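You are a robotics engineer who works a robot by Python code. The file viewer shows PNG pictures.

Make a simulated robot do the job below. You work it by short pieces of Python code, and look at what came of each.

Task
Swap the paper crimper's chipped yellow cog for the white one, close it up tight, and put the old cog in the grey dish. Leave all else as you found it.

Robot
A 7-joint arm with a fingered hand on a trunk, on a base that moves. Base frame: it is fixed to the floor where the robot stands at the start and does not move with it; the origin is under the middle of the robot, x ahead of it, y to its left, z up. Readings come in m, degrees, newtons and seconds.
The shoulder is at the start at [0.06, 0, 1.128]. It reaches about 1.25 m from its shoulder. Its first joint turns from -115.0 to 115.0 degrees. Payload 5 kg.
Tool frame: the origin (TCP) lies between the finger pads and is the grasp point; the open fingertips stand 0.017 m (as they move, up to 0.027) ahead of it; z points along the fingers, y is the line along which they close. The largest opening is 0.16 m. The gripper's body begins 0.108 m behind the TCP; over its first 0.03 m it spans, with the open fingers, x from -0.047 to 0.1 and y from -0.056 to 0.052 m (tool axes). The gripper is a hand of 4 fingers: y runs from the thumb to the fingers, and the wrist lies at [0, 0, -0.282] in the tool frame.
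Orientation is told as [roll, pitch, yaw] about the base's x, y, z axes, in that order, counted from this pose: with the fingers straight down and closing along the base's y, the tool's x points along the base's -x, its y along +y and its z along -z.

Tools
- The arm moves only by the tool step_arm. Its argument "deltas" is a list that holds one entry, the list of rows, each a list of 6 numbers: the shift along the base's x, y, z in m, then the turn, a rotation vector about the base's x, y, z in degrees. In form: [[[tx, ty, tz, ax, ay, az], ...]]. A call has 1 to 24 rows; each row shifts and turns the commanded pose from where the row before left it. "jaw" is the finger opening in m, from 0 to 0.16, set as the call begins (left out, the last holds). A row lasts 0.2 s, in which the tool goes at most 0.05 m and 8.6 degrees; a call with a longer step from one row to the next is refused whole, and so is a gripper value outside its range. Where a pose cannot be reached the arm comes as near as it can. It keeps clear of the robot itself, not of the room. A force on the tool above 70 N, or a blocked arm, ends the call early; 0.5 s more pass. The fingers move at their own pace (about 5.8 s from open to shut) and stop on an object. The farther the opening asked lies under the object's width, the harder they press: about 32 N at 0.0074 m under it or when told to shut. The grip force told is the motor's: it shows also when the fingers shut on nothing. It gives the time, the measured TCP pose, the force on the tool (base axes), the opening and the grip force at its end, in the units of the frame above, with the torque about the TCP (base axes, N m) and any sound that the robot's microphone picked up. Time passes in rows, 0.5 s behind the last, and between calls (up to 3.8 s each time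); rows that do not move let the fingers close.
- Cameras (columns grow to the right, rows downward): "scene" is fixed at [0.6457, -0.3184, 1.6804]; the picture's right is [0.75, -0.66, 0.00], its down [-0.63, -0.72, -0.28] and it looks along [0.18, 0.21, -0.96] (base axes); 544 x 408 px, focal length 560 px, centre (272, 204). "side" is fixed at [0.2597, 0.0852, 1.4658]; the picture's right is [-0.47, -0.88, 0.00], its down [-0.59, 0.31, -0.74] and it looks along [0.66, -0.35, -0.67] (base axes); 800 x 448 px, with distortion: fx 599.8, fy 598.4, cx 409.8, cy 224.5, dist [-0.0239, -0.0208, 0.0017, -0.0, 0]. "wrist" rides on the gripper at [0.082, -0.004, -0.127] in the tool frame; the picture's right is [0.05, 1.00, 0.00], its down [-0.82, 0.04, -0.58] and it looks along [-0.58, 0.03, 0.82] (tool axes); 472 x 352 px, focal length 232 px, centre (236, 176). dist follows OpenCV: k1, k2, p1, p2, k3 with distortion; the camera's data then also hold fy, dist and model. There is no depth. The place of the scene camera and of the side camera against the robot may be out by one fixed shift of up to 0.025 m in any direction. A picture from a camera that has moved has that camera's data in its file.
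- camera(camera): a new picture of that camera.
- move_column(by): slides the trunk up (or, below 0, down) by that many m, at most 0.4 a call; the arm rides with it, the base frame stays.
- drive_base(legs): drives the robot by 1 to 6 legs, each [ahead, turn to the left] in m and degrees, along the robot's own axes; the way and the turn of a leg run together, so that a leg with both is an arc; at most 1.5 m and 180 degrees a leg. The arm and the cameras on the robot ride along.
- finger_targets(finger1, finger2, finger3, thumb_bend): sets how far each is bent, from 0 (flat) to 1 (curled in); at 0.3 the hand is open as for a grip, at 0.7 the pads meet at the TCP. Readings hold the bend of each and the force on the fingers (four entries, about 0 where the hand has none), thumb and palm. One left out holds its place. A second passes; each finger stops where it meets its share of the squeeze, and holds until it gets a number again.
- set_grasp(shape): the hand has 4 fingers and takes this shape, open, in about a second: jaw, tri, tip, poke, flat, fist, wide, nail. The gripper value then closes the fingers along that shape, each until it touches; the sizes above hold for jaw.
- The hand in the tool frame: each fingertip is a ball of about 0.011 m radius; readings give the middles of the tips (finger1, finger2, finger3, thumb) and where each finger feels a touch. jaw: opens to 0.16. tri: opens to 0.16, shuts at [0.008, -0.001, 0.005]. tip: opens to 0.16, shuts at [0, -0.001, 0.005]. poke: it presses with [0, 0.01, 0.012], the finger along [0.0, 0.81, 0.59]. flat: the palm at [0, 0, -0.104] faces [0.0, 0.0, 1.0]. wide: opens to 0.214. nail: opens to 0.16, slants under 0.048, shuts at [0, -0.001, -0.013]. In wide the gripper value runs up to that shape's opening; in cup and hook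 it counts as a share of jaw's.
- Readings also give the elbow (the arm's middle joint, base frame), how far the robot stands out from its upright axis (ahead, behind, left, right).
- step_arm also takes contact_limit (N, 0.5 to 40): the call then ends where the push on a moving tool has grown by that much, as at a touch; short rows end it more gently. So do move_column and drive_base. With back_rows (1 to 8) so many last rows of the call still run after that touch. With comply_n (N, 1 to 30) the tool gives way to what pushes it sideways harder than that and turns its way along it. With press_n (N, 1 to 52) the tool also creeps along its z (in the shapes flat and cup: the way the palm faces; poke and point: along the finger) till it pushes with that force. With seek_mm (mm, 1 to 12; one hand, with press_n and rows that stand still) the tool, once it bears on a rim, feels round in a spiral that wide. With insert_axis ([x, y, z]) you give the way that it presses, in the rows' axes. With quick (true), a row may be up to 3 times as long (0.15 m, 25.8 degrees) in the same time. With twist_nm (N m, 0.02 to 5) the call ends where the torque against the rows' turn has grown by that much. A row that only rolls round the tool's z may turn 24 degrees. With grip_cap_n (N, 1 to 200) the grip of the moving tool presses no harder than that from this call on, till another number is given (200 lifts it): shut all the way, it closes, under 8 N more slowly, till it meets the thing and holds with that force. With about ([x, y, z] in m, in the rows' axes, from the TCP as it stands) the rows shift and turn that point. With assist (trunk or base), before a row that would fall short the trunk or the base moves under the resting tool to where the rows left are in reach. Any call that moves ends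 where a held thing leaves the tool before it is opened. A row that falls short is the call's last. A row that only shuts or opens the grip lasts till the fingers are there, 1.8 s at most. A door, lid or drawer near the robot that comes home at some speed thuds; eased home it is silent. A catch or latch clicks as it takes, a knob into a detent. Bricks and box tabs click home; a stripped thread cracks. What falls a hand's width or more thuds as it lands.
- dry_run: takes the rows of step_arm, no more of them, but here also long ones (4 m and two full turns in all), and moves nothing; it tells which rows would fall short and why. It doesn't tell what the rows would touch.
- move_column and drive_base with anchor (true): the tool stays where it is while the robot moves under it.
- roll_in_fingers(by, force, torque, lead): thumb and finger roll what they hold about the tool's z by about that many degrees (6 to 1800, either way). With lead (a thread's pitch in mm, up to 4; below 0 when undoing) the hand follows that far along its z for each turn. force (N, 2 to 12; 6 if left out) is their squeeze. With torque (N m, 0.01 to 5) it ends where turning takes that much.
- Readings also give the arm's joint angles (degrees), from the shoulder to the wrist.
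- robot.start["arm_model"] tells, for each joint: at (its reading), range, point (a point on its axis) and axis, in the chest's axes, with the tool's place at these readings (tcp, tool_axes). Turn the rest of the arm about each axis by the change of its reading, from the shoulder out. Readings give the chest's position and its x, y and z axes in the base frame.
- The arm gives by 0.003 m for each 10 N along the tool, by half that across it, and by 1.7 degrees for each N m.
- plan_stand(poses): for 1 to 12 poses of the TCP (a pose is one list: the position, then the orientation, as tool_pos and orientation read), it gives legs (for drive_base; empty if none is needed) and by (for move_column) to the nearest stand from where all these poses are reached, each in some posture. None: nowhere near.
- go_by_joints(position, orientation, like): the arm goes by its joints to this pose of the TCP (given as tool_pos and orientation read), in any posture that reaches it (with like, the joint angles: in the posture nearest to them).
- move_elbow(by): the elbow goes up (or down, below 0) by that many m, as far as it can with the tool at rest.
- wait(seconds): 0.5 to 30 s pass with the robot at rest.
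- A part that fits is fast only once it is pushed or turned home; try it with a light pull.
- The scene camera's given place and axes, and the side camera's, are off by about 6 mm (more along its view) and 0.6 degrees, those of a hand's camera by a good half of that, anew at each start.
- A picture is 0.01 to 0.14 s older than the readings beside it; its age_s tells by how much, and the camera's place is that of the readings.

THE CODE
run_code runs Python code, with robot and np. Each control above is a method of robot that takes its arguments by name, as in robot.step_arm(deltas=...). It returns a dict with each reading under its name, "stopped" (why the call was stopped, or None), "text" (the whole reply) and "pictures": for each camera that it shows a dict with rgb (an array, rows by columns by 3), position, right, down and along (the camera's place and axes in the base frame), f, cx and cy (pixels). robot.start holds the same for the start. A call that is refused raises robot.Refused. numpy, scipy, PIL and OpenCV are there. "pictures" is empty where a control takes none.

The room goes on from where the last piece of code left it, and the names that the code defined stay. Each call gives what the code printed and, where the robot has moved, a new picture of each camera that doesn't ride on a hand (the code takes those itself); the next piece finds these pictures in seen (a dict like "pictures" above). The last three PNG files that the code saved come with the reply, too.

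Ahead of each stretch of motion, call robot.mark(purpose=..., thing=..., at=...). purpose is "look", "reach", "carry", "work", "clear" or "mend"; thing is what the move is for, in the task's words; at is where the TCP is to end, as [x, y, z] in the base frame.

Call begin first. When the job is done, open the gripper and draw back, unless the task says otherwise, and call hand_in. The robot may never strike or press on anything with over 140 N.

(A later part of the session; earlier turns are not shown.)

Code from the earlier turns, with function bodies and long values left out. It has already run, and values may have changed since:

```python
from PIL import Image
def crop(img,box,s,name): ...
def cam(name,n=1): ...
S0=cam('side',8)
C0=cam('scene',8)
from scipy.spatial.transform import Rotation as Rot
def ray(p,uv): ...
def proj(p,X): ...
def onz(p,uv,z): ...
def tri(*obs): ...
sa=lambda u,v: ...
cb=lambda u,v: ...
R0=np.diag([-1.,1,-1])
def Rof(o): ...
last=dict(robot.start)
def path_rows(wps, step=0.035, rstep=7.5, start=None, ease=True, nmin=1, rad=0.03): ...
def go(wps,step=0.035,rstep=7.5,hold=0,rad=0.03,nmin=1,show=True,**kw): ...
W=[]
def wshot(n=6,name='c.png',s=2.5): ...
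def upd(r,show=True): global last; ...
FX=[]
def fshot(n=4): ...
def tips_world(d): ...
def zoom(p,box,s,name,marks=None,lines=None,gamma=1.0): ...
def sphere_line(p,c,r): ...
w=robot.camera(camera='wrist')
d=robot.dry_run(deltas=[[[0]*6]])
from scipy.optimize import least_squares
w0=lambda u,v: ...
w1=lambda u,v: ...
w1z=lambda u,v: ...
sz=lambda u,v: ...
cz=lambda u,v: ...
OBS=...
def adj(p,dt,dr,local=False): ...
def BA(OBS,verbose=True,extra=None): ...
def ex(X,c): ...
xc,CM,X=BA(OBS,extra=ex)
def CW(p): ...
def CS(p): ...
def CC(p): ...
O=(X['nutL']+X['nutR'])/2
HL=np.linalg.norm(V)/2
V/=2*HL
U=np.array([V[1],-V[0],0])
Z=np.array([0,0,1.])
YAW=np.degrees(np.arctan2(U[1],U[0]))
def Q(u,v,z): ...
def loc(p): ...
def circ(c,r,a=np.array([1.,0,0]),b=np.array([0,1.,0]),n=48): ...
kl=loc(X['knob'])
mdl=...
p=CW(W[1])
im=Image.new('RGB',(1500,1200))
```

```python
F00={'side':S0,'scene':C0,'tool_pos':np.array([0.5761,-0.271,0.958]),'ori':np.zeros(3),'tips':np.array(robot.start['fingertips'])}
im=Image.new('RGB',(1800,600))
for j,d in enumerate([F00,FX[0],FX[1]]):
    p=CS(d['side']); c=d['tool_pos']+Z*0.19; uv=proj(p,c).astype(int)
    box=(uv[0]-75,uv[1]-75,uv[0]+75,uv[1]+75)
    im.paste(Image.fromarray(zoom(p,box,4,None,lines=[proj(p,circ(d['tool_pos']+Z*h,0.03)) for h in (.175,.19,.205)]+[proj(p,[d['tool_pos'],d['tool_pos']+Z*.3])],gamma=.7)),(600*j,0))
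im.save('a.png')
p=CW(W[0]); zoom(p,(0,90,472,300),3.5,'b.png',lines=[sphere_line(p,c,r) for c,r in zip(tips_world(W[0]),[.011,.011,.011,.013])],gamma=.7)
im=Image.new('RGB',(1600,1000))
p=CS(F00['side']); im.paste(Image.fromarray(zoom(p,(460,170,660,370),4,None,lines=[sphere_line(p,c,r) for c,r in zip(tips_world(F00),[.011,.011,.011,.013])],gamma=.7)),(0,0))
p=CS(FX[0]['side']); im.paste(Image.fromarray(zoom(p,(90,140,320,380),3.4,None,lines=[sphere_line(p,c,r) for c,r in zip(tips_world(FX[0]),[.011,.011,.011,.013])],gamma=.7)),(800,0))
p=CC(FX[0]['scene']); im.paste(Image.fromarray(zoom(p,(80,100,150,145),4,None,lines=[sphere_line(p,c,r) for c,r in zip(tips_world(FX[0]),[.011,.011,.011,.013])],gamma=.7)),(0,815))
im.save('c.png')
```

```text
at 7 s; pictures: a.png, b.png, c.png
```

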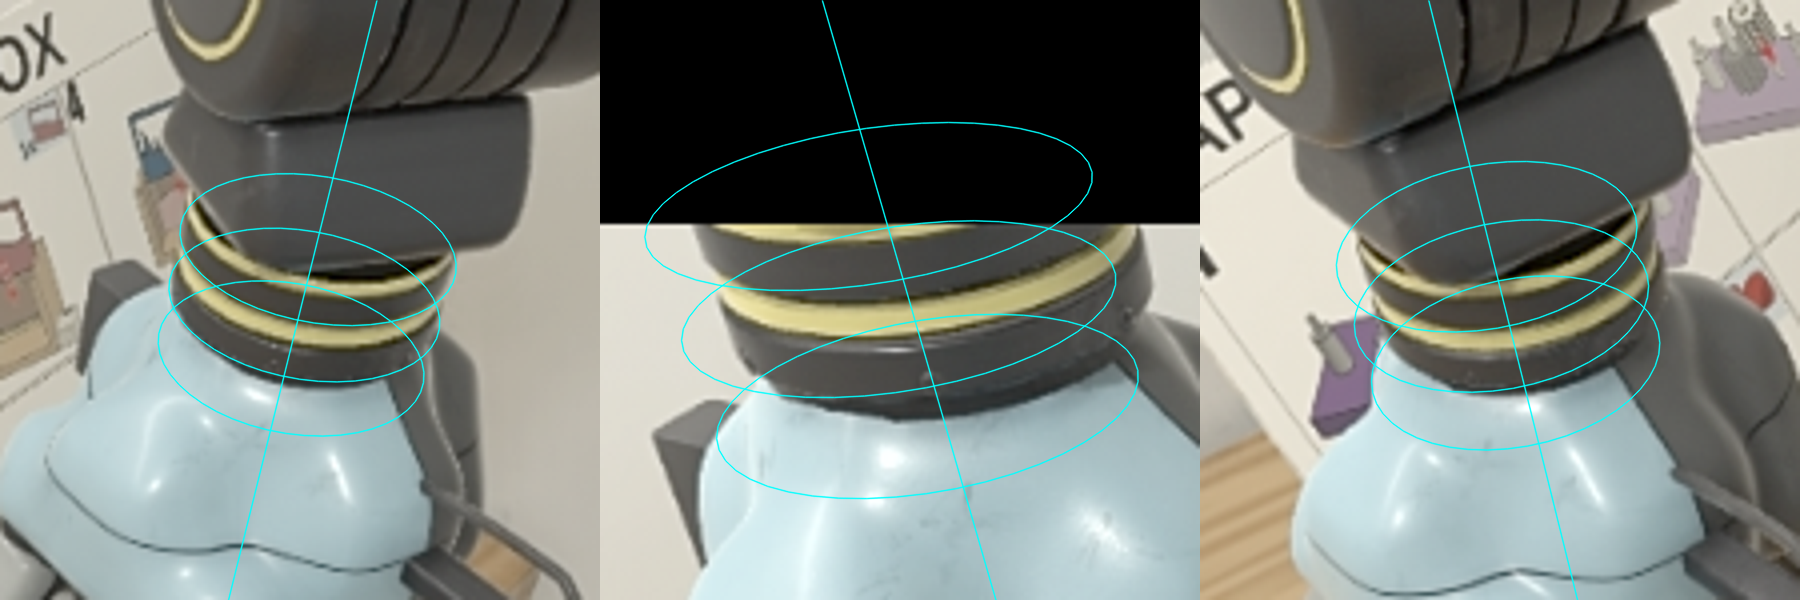

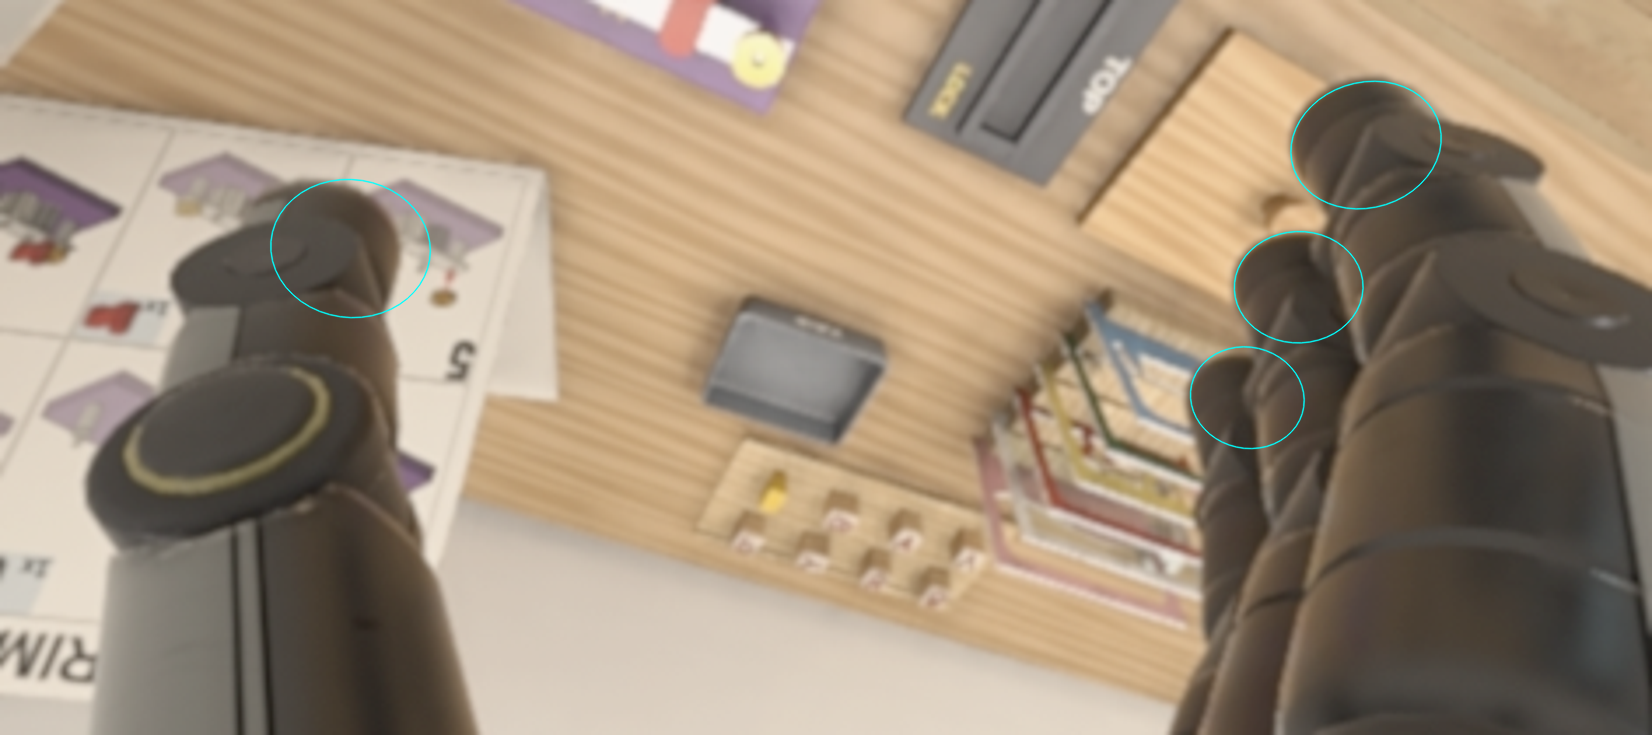

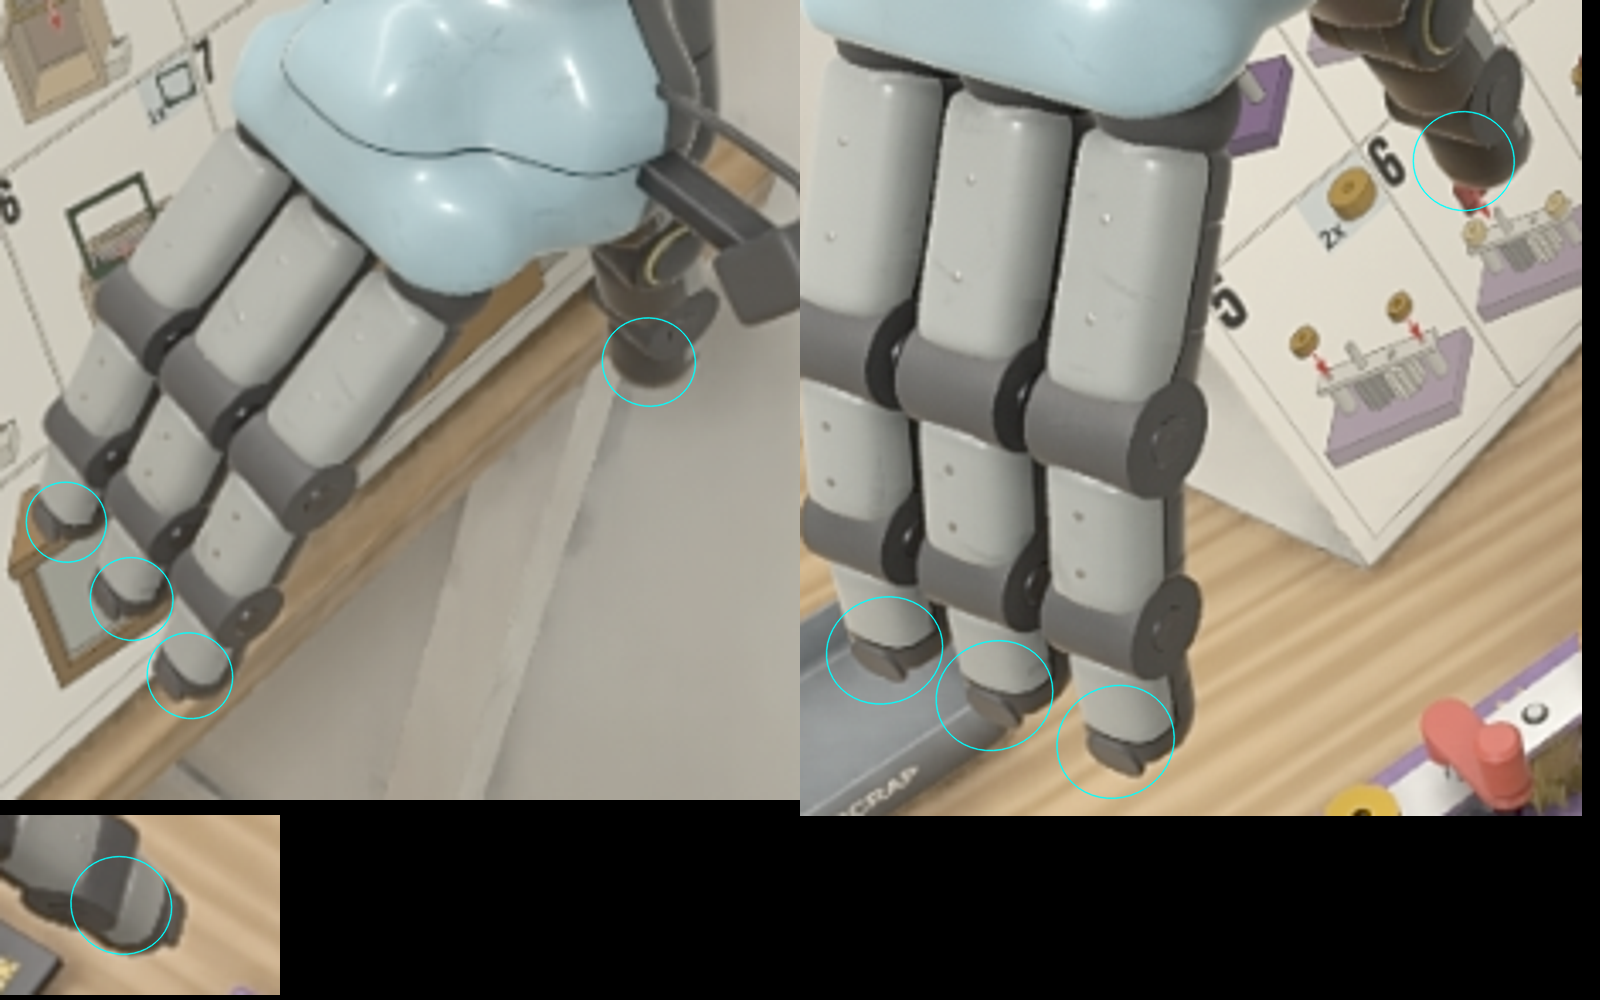

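```python
def ringpts(d,zp):
    p=CS(d['side']); c=d['tool_pos']+Z*0.19; uv=proj(p,c).astype(int)
    return np.array(zp)/4+uv-75
RING=[(F00,ringpts(F00,[(181,258),(200,291),(240,320),(290,336),(340,341),(390,336),(425,322),(437,309)])),
      (FX[0],ringpts(FX[0],[(124,293),(160,312),(230,322),(320,315),(410,293),(490,262),(532,232)])),
      (FX[1],ringpts(FX[1],[(175,298),(195,323),(240,340),(300,341),(360,327),(420,296),(450,262),(455,245)]))]
b0=lambda u,v:(u/3.5,90+v/3.5)
SIL=[(0,3,[b0(399,250),b0(385,205)]),(0,0,[b0(1292,150),b0(1310,105)]),(0,1,[b0(1236,287),b0(1250,253)]),(0,2,[b0(1190,400),b0(1203,368)])]
NOM=np.array([[0.03,0.09,0.006],[0,0.09,0.006],[-0.03,0.09,0.006],[0,-0.0928,0.004]])
def ex2(X,c,verbose=False):
    r=[ex(X,c)]
    def rr(hr):
        return np.concatenate([[np.linalg.norm((onz(c['S'],uv,d['tool_pos'][2]+hr[0])-d['tool_pos'])[:2])-hr[1] for uv in P_] for d,P_ in RING])
    a=rr([.2,.029]); b=(rr([.201,.029])-a)/.001; A=np.c_[b,-np.ones_like(a)]; s=np.linalg.lstsq(A,-a,rcond=None)[0]
    r.append((a+A@s)/0.001)
    q=[]
    for i,f,uvs in SIL:
        cen=W[i]['tool_pos']+Rof(W[i]['ori'])@NOM[f]
        for uv in uvs:
            o,d=ray(c[i],uv); q.append(np.linalg.norm(np.cross(cen-o,d))-(.013 if f==3 else .011))
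    r.append(np.array(q)/0.001)
    if verbose: print(s+[.2,.029],r[1],r[2])
    return np.concatenate(r)
xc1,CM1,X1=BA(OBS,extra=ex2); ex2(X1,CM1,True);
```

```text
cost 47.766336918020876
[[-0.0041  0.0053 -0.0016]
 [-0.0012 -0.0006 -0.0031]
 [-0.0066 -0.0005 -0.0026]
 [ 0.0007  0.0012  0.0029]
 [-0.0022  0.0045 -0.0014]
 [ 0.0018 -0.0025  0.0026]
 [ 0.0015 -0.0066 -0.0045]]
[0.0007 0.0008 0.0009 0.0024 0.0027 0.0023]
nutL [0.6776 0.0665 0.8667] [0.0011 0.0007 0.0016] {'S': [0.2, -0.1], 'C': [-0.1, 0.1], 0: [0.3, -0.1], 1: [-0.0, 0.2]}
nutR [ 0.7101 -0.0385  0.8667] [0.0012 0.0006 0.0016] {'S': [0.1, 0.0], 'C': [0.2, -0.1], 0: [0.1, -0.2], 1: [0.1, 0.1]}
pin [ 0.6987 -0.002   0.8556] [0.0012 0.0006 0.0018] {'S': [0.2, -0.2], 'C': [0.2, -0.1], 0: [0.3, -0.1], 1: [0.1, -0.1]}
knob [0.6561 0.0203 0.9068] [0.001  0.0006 0.0016] {'S': [0.4, 0.2], 'C': [-0.3, 0.1], 0: [0.3, 0.4], 1: [-0.2, 0.2]}
hub [0.6901 0.0305 0.8818] [0.0012 0.0007 0.0017] {'S': [-0.9, -0.1], 'C': [-0.0, 0.2], 0: [-0.2, -0.5], 1: [-0.1, -0.0]}
bFL [0.6302 0.0714 0.8169] [0.001  0.0007 0.0018] {'S': [-0.6, -0.2], 'C': [0.2, 0.5], 0: [0.3, 0.1], 1: [-0.2, -0.2]}
bFR [ 0.6739 -0.0697  0.8169] [0.0012 0.0007 0.0018] {'S': [-0.2, 0.3], 'C': [-0.1, -0.2], 0: [-0.6, -0.1], 1: [0.0, -0.0]}
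bBL [0.7144 0.0979 0.8168] [0.0013 0.0009 0.0018] {'S': [-0.0, -0.2], 'C': [0.0, -0.0], 0: [0.2, 0.2], 1: [-0.0, -0.3]}
bBR [ 0.7582 -0.0443  0.8168] [0.0016 0.0008 0.0018] {0: [0.0, 0.0], 1: [-0.0, -0.0]}
barFR [ 0.7033 -0.0547  0.8548] [0.0012 0.0007 0.0016] {'S': [0.4, -0.3], 'C': [-0.1, -0.1], 0: [-0.3, 0.1], 1: [0.5, -0.1]}
barFL [0.6629 0.0753 0.8549] [0.0011 0.0007 0.0016] {'S': [0.2, 0.1], 'C': [0.2, -0.4], 0: [-0.1, 0.2], 1: [0.1, -0.2]}
footLB [ 0.7869 -0.0886  0.8028] [0.0022 0.0011 0.003 ] {'S': [-0.3, 0.1], 0: [-0.3, -0.1], 1: [-0.0, -0.1]}
footPC [0.995  0.1316 0.8028] [0.0034 0.0016 0.003 ] {'S': [-0.0, -0.0], 0: [0.0, -0.2], 1: [0.0, 0.1]}
plBR [0.6658 0.1589 0.8114] [0.0013 0.0014 0.0027] {'C': [-0.4, -0.2], 0: [0.0, 0.6], 1: [-0.4, -0.4]}
plBL [0.6369 0.252  0.8115] [0.0012 0.0019 0.0027] {'C': [0.0, 0.3], 0: [0.3, 0.3], 1: [-0.1, 0.1]}
plFR [0.5353 0.1191 0.8114] [0.001  0.0011 0.0027] {'C': [-0.1, -0.0], 0: [-0.2, -0.0]}
tray [0.9284 0.2576 0.8045] [0.0024 0.0018 0.0025] {'S': [0.0, 0.0], 'C': [0.3, 0.0], 0: [-0.1, -0.8], 1: [0.7, 0.3]}
PCin [0.8449 0.0202 0.811 ] [0.0019 0.001  0.0022] {'S': [-0.4, 0.2], 'C': [-0.2, 0.1], 0: [-1.7, -0.1], 1: [-0.1, 0.0]}
PCnut [0.8937 0.0213 0.8847] [0.002  0.001  0.0018] {'S': [0.4, 0.2], 'C': [0.1, -0.1], 0: [0.2, 0.2], 1: [0.0, 0.2]}
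[0.1969 0.0288] [ 0.1576  0.2006  0.7588  0.3671 -0.1183 -0.1146  0.129  -0.1799 -1.1649 -0.0957  0.5962  0.1155 -0.8329 -0.1399  0.758  -0.6048  0.2571  0.582   0.1509
 -0.4714 -0.4621 -0.0325  0.1441] [-1.782  -0.3627 -0.2091  0.433  -0.4552  0.112  -0.6034  0.203 ]
at 7 s; pictures: none, as the robot has not moved
```

```python
def setcal(x,XX):
    global xc,X,O,V,U,HL,YAW
    xc=x;X=XX
    O=(X['nutL']+X['nutR'])/2; V=X['nutL']-X['nutR']; V[2]=0; HL=np.linalg.norm(V)/2; V/=2*HL; U=np.array([V[1],-V[0],0]); O[2]=0
    YAW=float(np.degrees(np.arctan2(U[1],U[0]))); print(O,HL,YAW)
setcal(xc1,X1)
r=go([(Q(0,0.017,0.908),[0,0,YAW])],step=0.02,jaw=0.032,hold=2)
print(r['fingertips'],r['bend'])
wshot(name=None); fshot()
mdl=[circ(Q(0,HL,.8667),.013),circ(Q(0,-HL,.8667),.013),circ(Q(0,.0167,.8828),.009),circ(X['knob'],.007)]
RT=[.011,.011,.011,.013]
p=CW(W[-1]); zoom(p,(110,50,330,210),6,'b.png',lines=[proj(p,m) for m in mdl]+[sphere_line(p,c,r) for c,r in zip(tips_world(FX[-1]),RT)],gamma=.8);
```

```text
[0.6939 0.014  0.    ] 0.054984365709459464 17.158330916821274
t 8.8 pos [0.6911, 0.03, 0.9083] ori [-0.1, -0.1, 17.4] F [0.1, -0.4, 0.1] T [0.02, 0.0, -0.01] w 0.033 g 0.1 ff [0.0, 0.0, 0.1, 0.1, 0.0, 0.1] stop None
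    {'mean force': [0.17, 0.21, -0.51]}
[[0.0297, 0.1188, -0.0093], [-0.0005, 0.0262, 0.0062], [-0.03, 0.1189, -0.0101], [-0.0004, -0.0287, 0.0039]] [0.05, 0.62, 0.05, 0.61]
W 2
FX 2
at 9 s; pictures: scene, side, b.png
```

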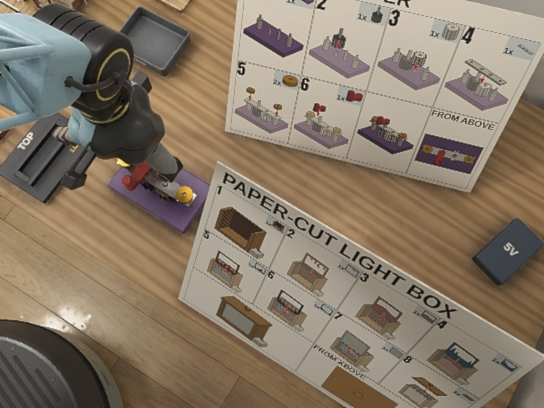

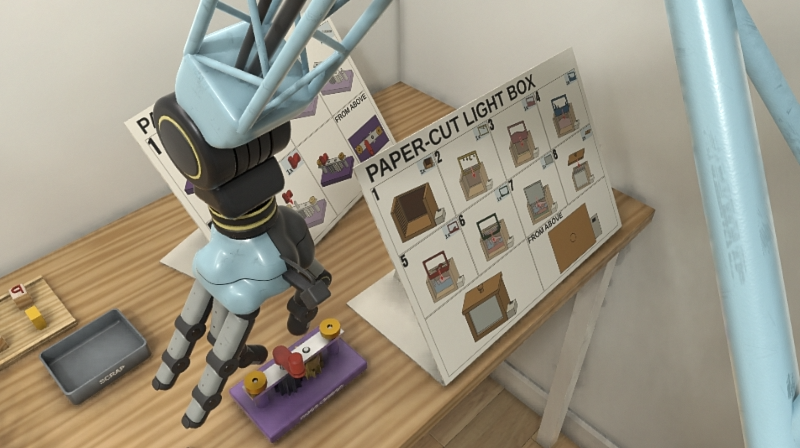

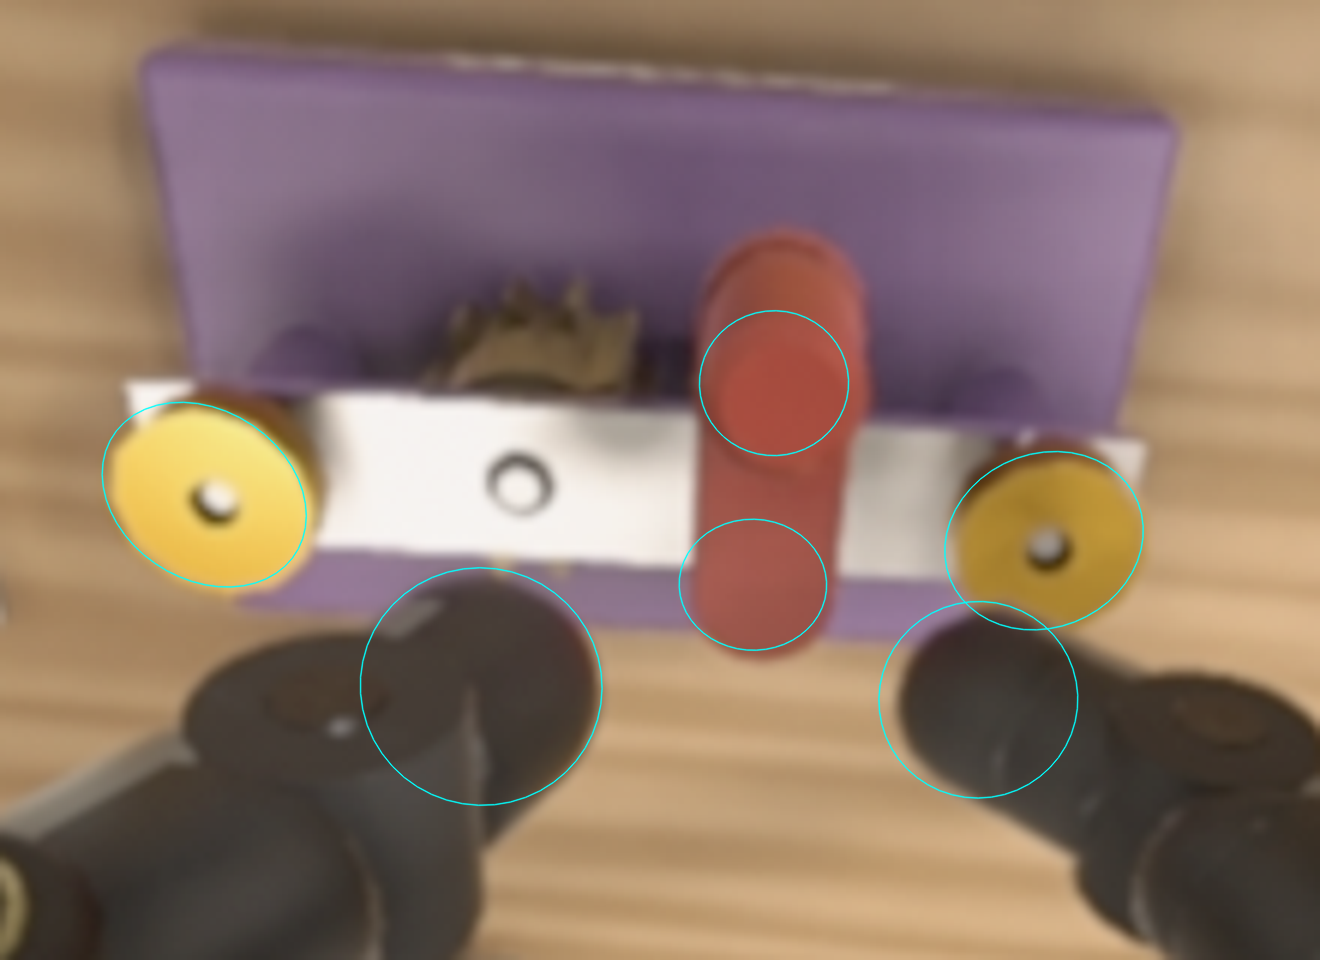

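```python
w2=lambda u,v:(110+u/6,50+v/6)
for k,uv in {'nutL':(1048,547),'nutR':(212,501),'pin':(520,484),'knob':(786,403),'hub':(761,594),'bFL':(1182,127),'bFR':(138,60),'bBR':(235,605),'barFR':(124,381),'barFL':(1149,440)}.items(): OBS[k][2]=w2(*uv)
for p in W:
    R=Rof(p['ori']); print((p['position']-p['tool_pos'])@R,p['right']@R,p['down']@R,p['along']@R)
import inspect
def BA(OBS,verbose=True,extra=None,sp=.0008,sr=.002):
    names=list(OBS); wi=sorted({k for o in OBS.values() for k in o if not isinstance(k,str)})
    def cams(x):
        c={'S':adj(S0,x[0:3]+x[3:6],x[6:9]),'C':adj(C0,x[0:3]+x[9:12],x[12:15])}
        for j,i in enumerate(wi): c[i]=adj(W[i],x[15:18]+x[21+6*j:24+6*j],x[18:21]+x[24+6*j:27+6*j],True); c['m%d'%i]=adj(W[i],x[15:18],x[18:21],True)
        c['T']=adj(WT,x[15:18],x[18:21],True)
        return c
    nc=21+6*len(wi)
    sig=np.r_[[.015]*3,[.005]*3,[.007]*3,[.005]*3,[.007]*3,[.003]*3,[.005]*3,([sp]*3+[sr]*3)*len(wi)]
    c=cams(np.zeros(nc)); X0=np.array([tri(*[(c[k],uv) for k,uv in OBS[n].items()])[0] for n in names])
    bycam={}
    for j,n in enumerate(names):
        for k,uv in OBS[n].items(): bycam.setdefault(k,([],[])); bycam[k][0].append(j); bycam[k][1].append(uv)
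    def res(x):
        c=cams(x); X=x[nc:].reshape(-1,3); r=[x[:nc]/sig]
        for k,(js,uvs) in bycam.items(): r.append(((proj(c[k],X[js])-np.array(uvs))/0.35).ravel())
        if extra: r.append(extra(dict(zip(names,X)),c))
        return np.concatenate(r)
    s=least_squares(res,np.r_[np.zeros(nc),X0.ravel()],x_scale=1e-3,loss='soft_l1',f_scale=2)
    cov=np.linalg.inv(s.jac.T@s.jac); sd=np.sqrt(np.diag(cov))
    c=cams(s.x); X=dict(zip(names,s.x[nc:].reshape(-1,3)))
    if verbose:
        print('cost',s.cost); print(s.x[15:21],sd[15:21]); print(s.x[21:nc].reshape(-1,6))
        for j,n in enumerate(names[:verbose if verbose is not True else None]): print(n,X[n],sd[nc+3*j:nc+3*j+3],{k:np.round(proj(c[k],X[n])-uv,1).tolist() for k,uv in OBS[n].items()})
    return s.x,c,X
def mkWT():
    d={'f':232.5,'cx':236.,'cy':176.}
    d['position']=np.mean([(p['position']-p['tool_pos'])@Rof(p['ori']) for p in W],0)
    for k in('right','down','along'): d[k]=np.mean([p[k]@Rof(p['ori']) for p in W],0)
    return d
WT=mkWT(); print(WT)
def ex2(X,c,verbose=False):
    r=[ex(X,c)]
    def rr(hr):
        return np.concatenate([[np.linalg.norm((onz(c['S'],uv,d['tool_pos'][2]+hr[0])-d['tool_pos'])[:2])-hr[1] for uv in P_] for d,P_ in RING])
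    a=rr([.2,.029]); b=(rr([.201,.029])-a)/.001; A=np.c_[b,-np.ones_like(a)]; s=np.linalg.lstsq(A,-a,rcond=None)[0]
    r.append((a+A@s)/0.0015)
    dist=lambda cen,uv:(lambda o,d:np.linalg.norm(np.cross(cen-o,d)))(*ray(c['T'],uv))
    q=[dist(NOM[f],uv)-(.0125 if f==3 else .0105) for i,f,uvs in SIL for uv in uvs]
    th=np.array([0,-.029,.004]); fg=np.array([0,.027,.006])
    q+=[dist(th,w2(595,695))-.0125,dist(fg,w2(898,708))-.0105, dist(th,w2(560,612))-dist(th,w2(560,778)), dist(fg,w2(925,645))-dist(fg,w2(925,765))]
    r.append(np.array(q)/0.001)
    if verbose: print(s+[.2,.029],r[1],r[2])
    return np.concatenate(r)
xc1,CM1,X1=BA(OBS,extra=ex2,verbose=13); ex2(X1,CM1,True);
def tool_from_cam(c,T):
    Mc=np.array([c['right'],c['down'],c['along']]).T; Mt=np.array([T['right'],T['down'],T['along']]).T
    R=Mc@Mt.T; return c['position']-R@T['position'],Rot.from_matrix(R@R0).as_euler('xyz',degrees=True)
setcal(xc1,X1)
for i in range(3): print(tool_from_cam(CM1[i],CM1['T']),W[i]['tool_pos'])
print(loc(tool_from_cam(CM1[2],CM1['T'])[0]),loc(last['tool_pos']))
```

```text
[ 0.0839 -0.0058 -0.1272] [0.0521 0.9987 0.0006] [-0.8148  0.0428 -0.5781] [-0.5774  0.0296  0.816 ]
[ 0.0813 -0.0068 -0.1281] [0.0522 0.9987 0.0018] [-0.8167  0.0437 -0.5754] [-0.5747  0.0286  0.8179]
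[ 0.0822 -0.0036 -0.1294] [ 0.051   0.9987 -0.    ] [-0.8173  0.0419 -0.5747] [-0.574   0.0293  0.8184]
{'f': 232.5, 'cx': 236.0, 'cy': 176.0, 'position': array([ 0.0824, -0.0054, -0.1282]), 'right': array([0.0518, 0.9987, 0.0008]), 'down': array([-0.8163,  0.0428, -0.5761]), 'along': array([-0.5754,  0.0291,  0.8174])}
cost 54.19811095708175
[ 0.0019 -0.0032  0.003  -0.0003 -0.0051 -0.0051] [0.0006 0.0006 0.0009 0.0028 0.0029 0.0026]
[[ 0.0001  0.0008 -0.0004  0.0004 -0.0015  0.0008]
 [ 0.0001 -0.0003  0.      0.0002  0.0006 -0.0003]
 [-0.0007 -0.0006 -0.     -0.0008 -0.0003 -0.0015]]
nutL [0.6776 0.0669 0.8662] [0.001  0.0007 0.0015] {'S': [0.4, 0.0], 'C': [0.0, 0.2], 0: [0.3, -0.2], 1: [-0.2, 0.1], 2: [0.3, 0.4]}
nutR [ 0.7101 -0.038   0.8663] [0.0011 0.0007 0.0015] {'S': [0.2, 0.2], 'C': [0.2, 0.0], 0: [0.2, -0.2], 1: [0.0, 0.0], 2: [0.1, 0.2]}
pin [ 0.6987 -0.0014  0.8554] [0.0011 0.0007 0.0017] {'S': [0.2, -0.2], 'C': [0.2, -0.1], 0: [0.4, -0.1], 1: [0.2, -0.1], 2: [-0.0, 0.0]}
knob [0.6563 0.0209 0.9069] [0.0009 0.0006 0.0015] {'S': [0.2, -0.1], 'C': [-0.2, -0.1], 0: [0.2, 0.6], 1: [-0.1, 0.8], 2: [-0.1, -0.7]}
hub [0.6899 0.0309 0.8814] [0.0011 0.0007 0.0016] {'S': [-0.7, 0.1], 'C': [-0.0, 0.4], 0: [-0.1, -0.7], 1: [-0.1, -0.2], 2: [0.0, 0.4]}
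bFL [0.6303 0.0722 0.8169] [0.0009 0.0008 0.0016] {'S': [-0.8, -0.1], 'C': [0.1, 0.4], 0: [0.3, 0.2], 1: [0.0, -0.1], 2: [-0.3, -0.2]}
bFR [ 0.674  -0.0691  0.8169] [0.0011 0.0007 0.0017] {'S': [-0.2, 0.1], 'C': [-0.0, -0.3], 0: [-0.7, -0.1], 1: [-0.1, -0.0], 2: [0.2, -0.1]}
bBL [0.7143 0.0985 0.8168] [0.0012 0.0009 0.0017] {'S': [0.0, -0.2], 'C': [0.0, -0.0], 0: [0.2, 0.2], 1: [0.0, -0.2]}
bBR [ 0.758  -0.0436  0.8168] [0.0014 0.0008 0.0017] {0: [0.1, 0.0], 1: [-0.0, -0.1], 2: [-0.0, 0.1]}
barFR [ 0.7032 -0.0541  0.8549] [0.0011 0.0007 0.0015] {'S': [0.5, -0.4], 'C': [-0.2, -0.1], 0: [-0.3, 0.1], 1: [0.4, -0.2], 2: [0.1, 0.0]}
barFL [0.6628 0.0759 0.855 ] [0.001  0.0008 0.0015] {'S': [0.2, 0.1], 'C': [0.1, -0.5], 0: [-0.0, 0.2], 1: [0.3, -0.1], 2: [-0.2, -0.1]}
footLB [ 0.7868 -0.0878  0.8028] [0.002  0.0011 0.0029] {'S': [-0.4, 0.1], 0: [-0.3, -0.0], 1: [-0.1, -0.2]}
footPC [0.9951 0.1325 0.8028] [0.0032 0.0016 0.0029] {'S': [-0.1, -0.0], 0: [0.1, -0.2], 1: [-0.0, 0.1]}
[0.1967 0.0289] [ 0.2466  0.3796  0.7878  0.5067  0.1177 -0.0025  0.0119 -0.2932 -1.0274 -0.2651  0.2689  0.0287 -0.5372 -0.0495  0.5264 -0.4145  0.1615  0.3773  0.0858
 -0.3434 -0.3768 -0.1408 -0.0484] [-0.5147  0.1989 -0.1707  0.1464 -0.4969 -0.171  -0.7002 -0.0753 -1.3269  0.8079 -0.3718  0.3905]
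[0.6938 0.0144 0.    ] 0.05492258605791798 17.19998016802414
(array([0.6192, 0.06  , 1.1289]), array([-0.0241, -0.0202, 39.729 ])) [0.6195 0.0608 1.1291]
(array([0.6845, 0.027 , 0.9752]), array([-0.0429, -0.0392, 17.3565])) [0.6834 0.028  0.9756]
(array([0.6905, 0.0309, 0.9091]), array([-0.1182, -0.051 , 17.4192])) [0.6911 0.03   0.9083]
[0.0017 0.0167 0.9091] [0.002  0.0157 0.9083]
at 9 s; pictures: none, as the robot has not moved
```

```python
def rel(d,n=1,rot=(0,0,0),hold=0,show=True,**kw):
    row=(np.r_[d,rot]/n).tolist()
    return upd(robot.step_arm(deltas=[[row]*n+[[0]*6]*hold],**kw),show)
def D(u,v,z): return U*u+V*v+Z*z
r=rel(D(-0.002,0,-0.0275),n=8,jaw=0.025,contact_limit=2.5)
print(r['fingertips'])
wshot(name=None); fshot()
def both(wbox=(110,70,340,240),sbox=(200,280,385,448),g=.8):
    zoom(W[-1],wbox,min(1200/(wbox[2]-wbox[0]),900/(wbox[3]-wbox[1])),'a.png',gamma=g); zoom(FX[-1]['side'],sbox,min(1000/(sbox[2]-sbox[0]),800/(sbox[3]-sbox[1])),'b.png',gamma=g)
both()
```

```text
t 10.8 pos [0.6904, 0.0294, 0.8805] ori [0.0, -0.1, 17.4] F [0.6, -0.2, 2.3] T [0.05, 0.02, -0.02] w 0.0243 g 0.0 ff [0.1, 1.6, 0.1, 0.1, 0.1, 0.0] stop None
    {'touch': [None, [-0.0005, 0.027, 0.0154], None, None]}
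[[0.0297, 0.1243, -0.0144], [0.0003, 0.0215, 0.0055], [-0.0299, 0.1242, -0.0142], [-0.0007, -0.0244, 0.0033]]
W 3
FX 3
at 11 s; pictures: scene, side, a.png, b.png
```

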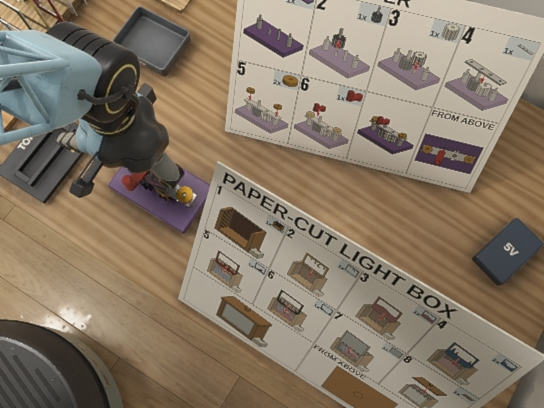

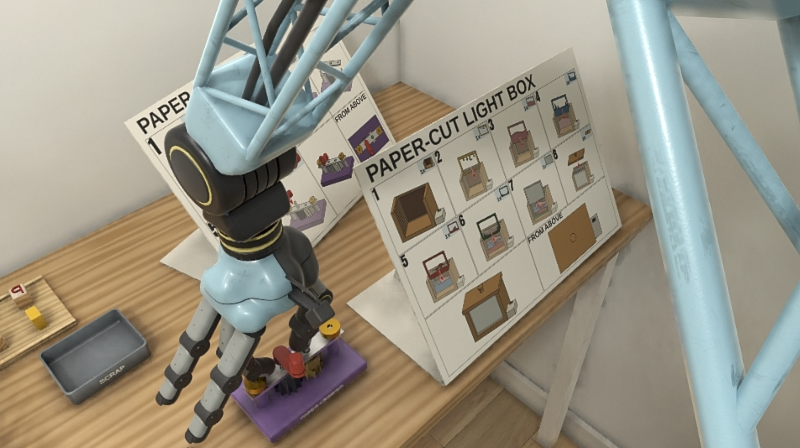

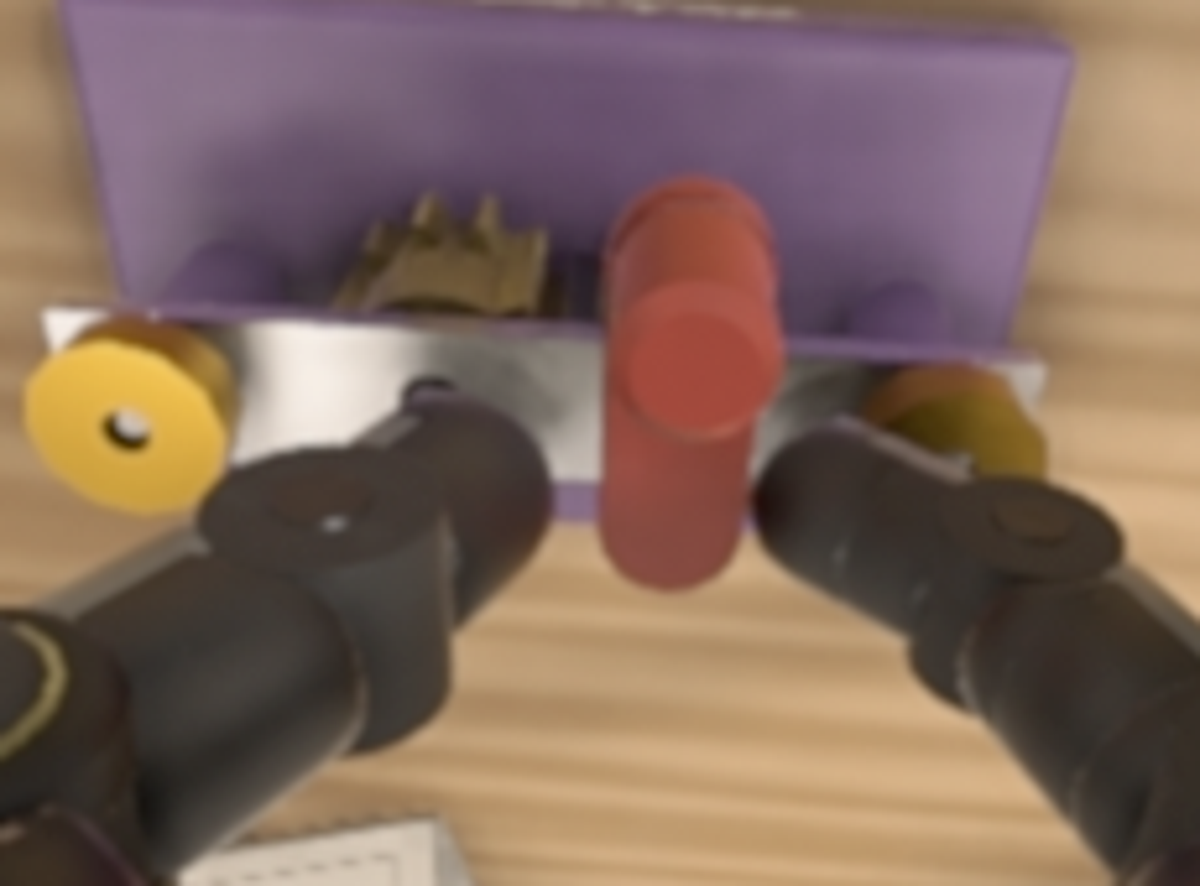

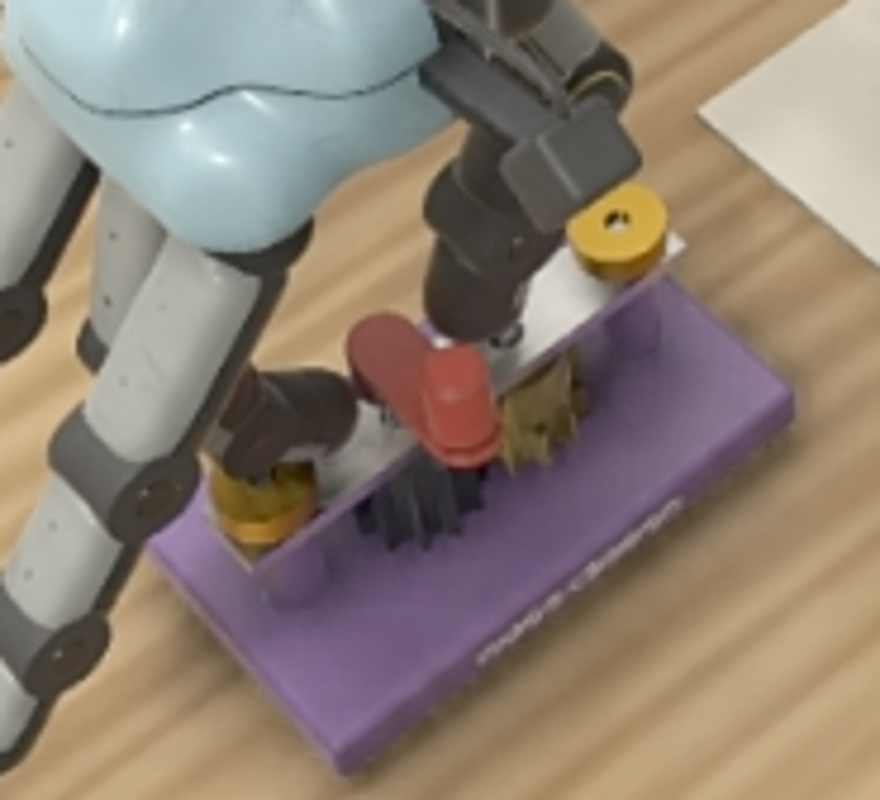

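```python
r=rel(D(-0.0005,0.0015,0.0006),n=1,hold=4,jaw=0.0,grip_cap_n=18)
print(r['fingertips'])
wshot(name=None); fshot(); both()
```

```text
t 12.3 pos [0.6891, 0.0317, 0.8807] ori [0.0, 0.0, 17.4] F [-0.8, 0.8, -0.1] T [0.01, 0.01, 0.0] w 0.012 g 17.8 ff [0.1, 16.8, 0.0, 0.0, 16.9, 0.0] stop None
    {'mean force': [0.0, -0.29, -0.17], 'touch': [None, [-0.0017, 0.0099, 0.0051], None, [-0.0012, -0.0084, 0.0036]]}
[[0.0299, 0.1109, -0.0035], [-0.0005, 0.0173, 0.0063], [-0.0296, 0.1113, -0.0039], [-0.0001, -0.0179, 0.0038]]
W 4
FX 4
at 12 s; pictures: scene, side, a.png, b.png
```

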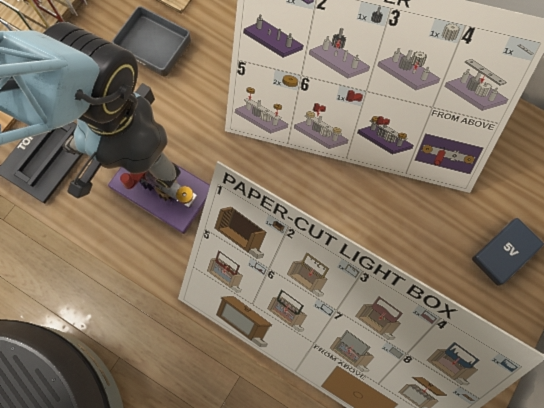

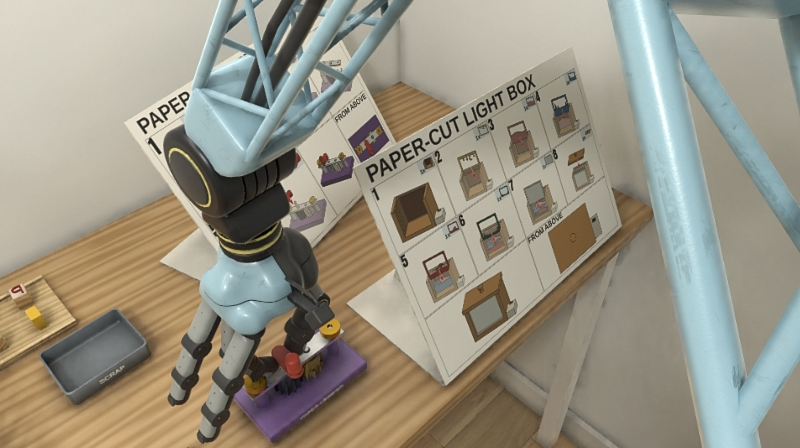

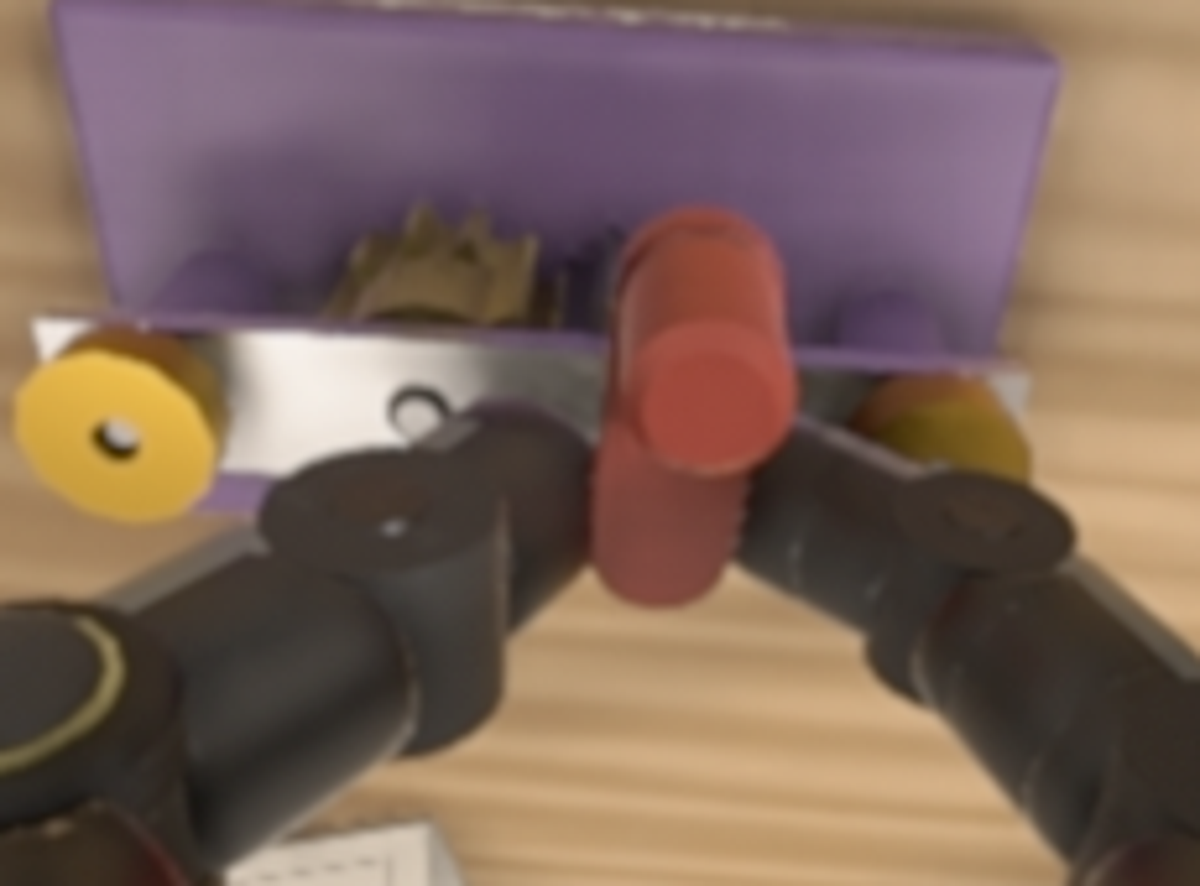

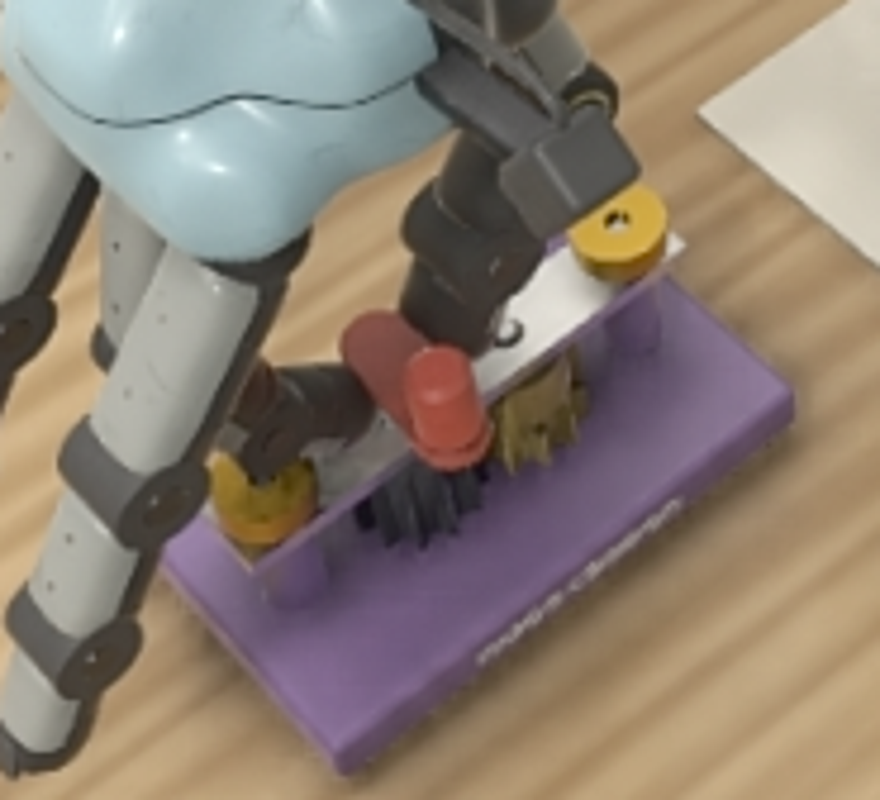

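```python
robot.mark(purpose='work',thing='red crank of the paper crimper',at=(np.array(last['tool_pos'])+Z*0.03).tolist())
r=rel(D(0,0,0.008),n=4,contact_limit=14)
wshot(name=None); fshot(); both()
```

```text
t 13.7 pos [0.6881, 0.0321, 0.8896] ori [0.0, -0.1, 17.4] F [0.3, -0.1, -0.7] T [0.01, 0.02, 0.01] w 0.0124 g 7.9 ff [0.0, 8.5, 0.1, 0.0, 8.4, 0.0] stop None
    {'touch': [None, [-0.0019, 0.0099, 0.005], None, [-0.0024, -0.0074, 0.0036]], 'heard': 'pop'}
W 5
FX 5
at 14 s; pictures: scene, side, a.png, b.png
```

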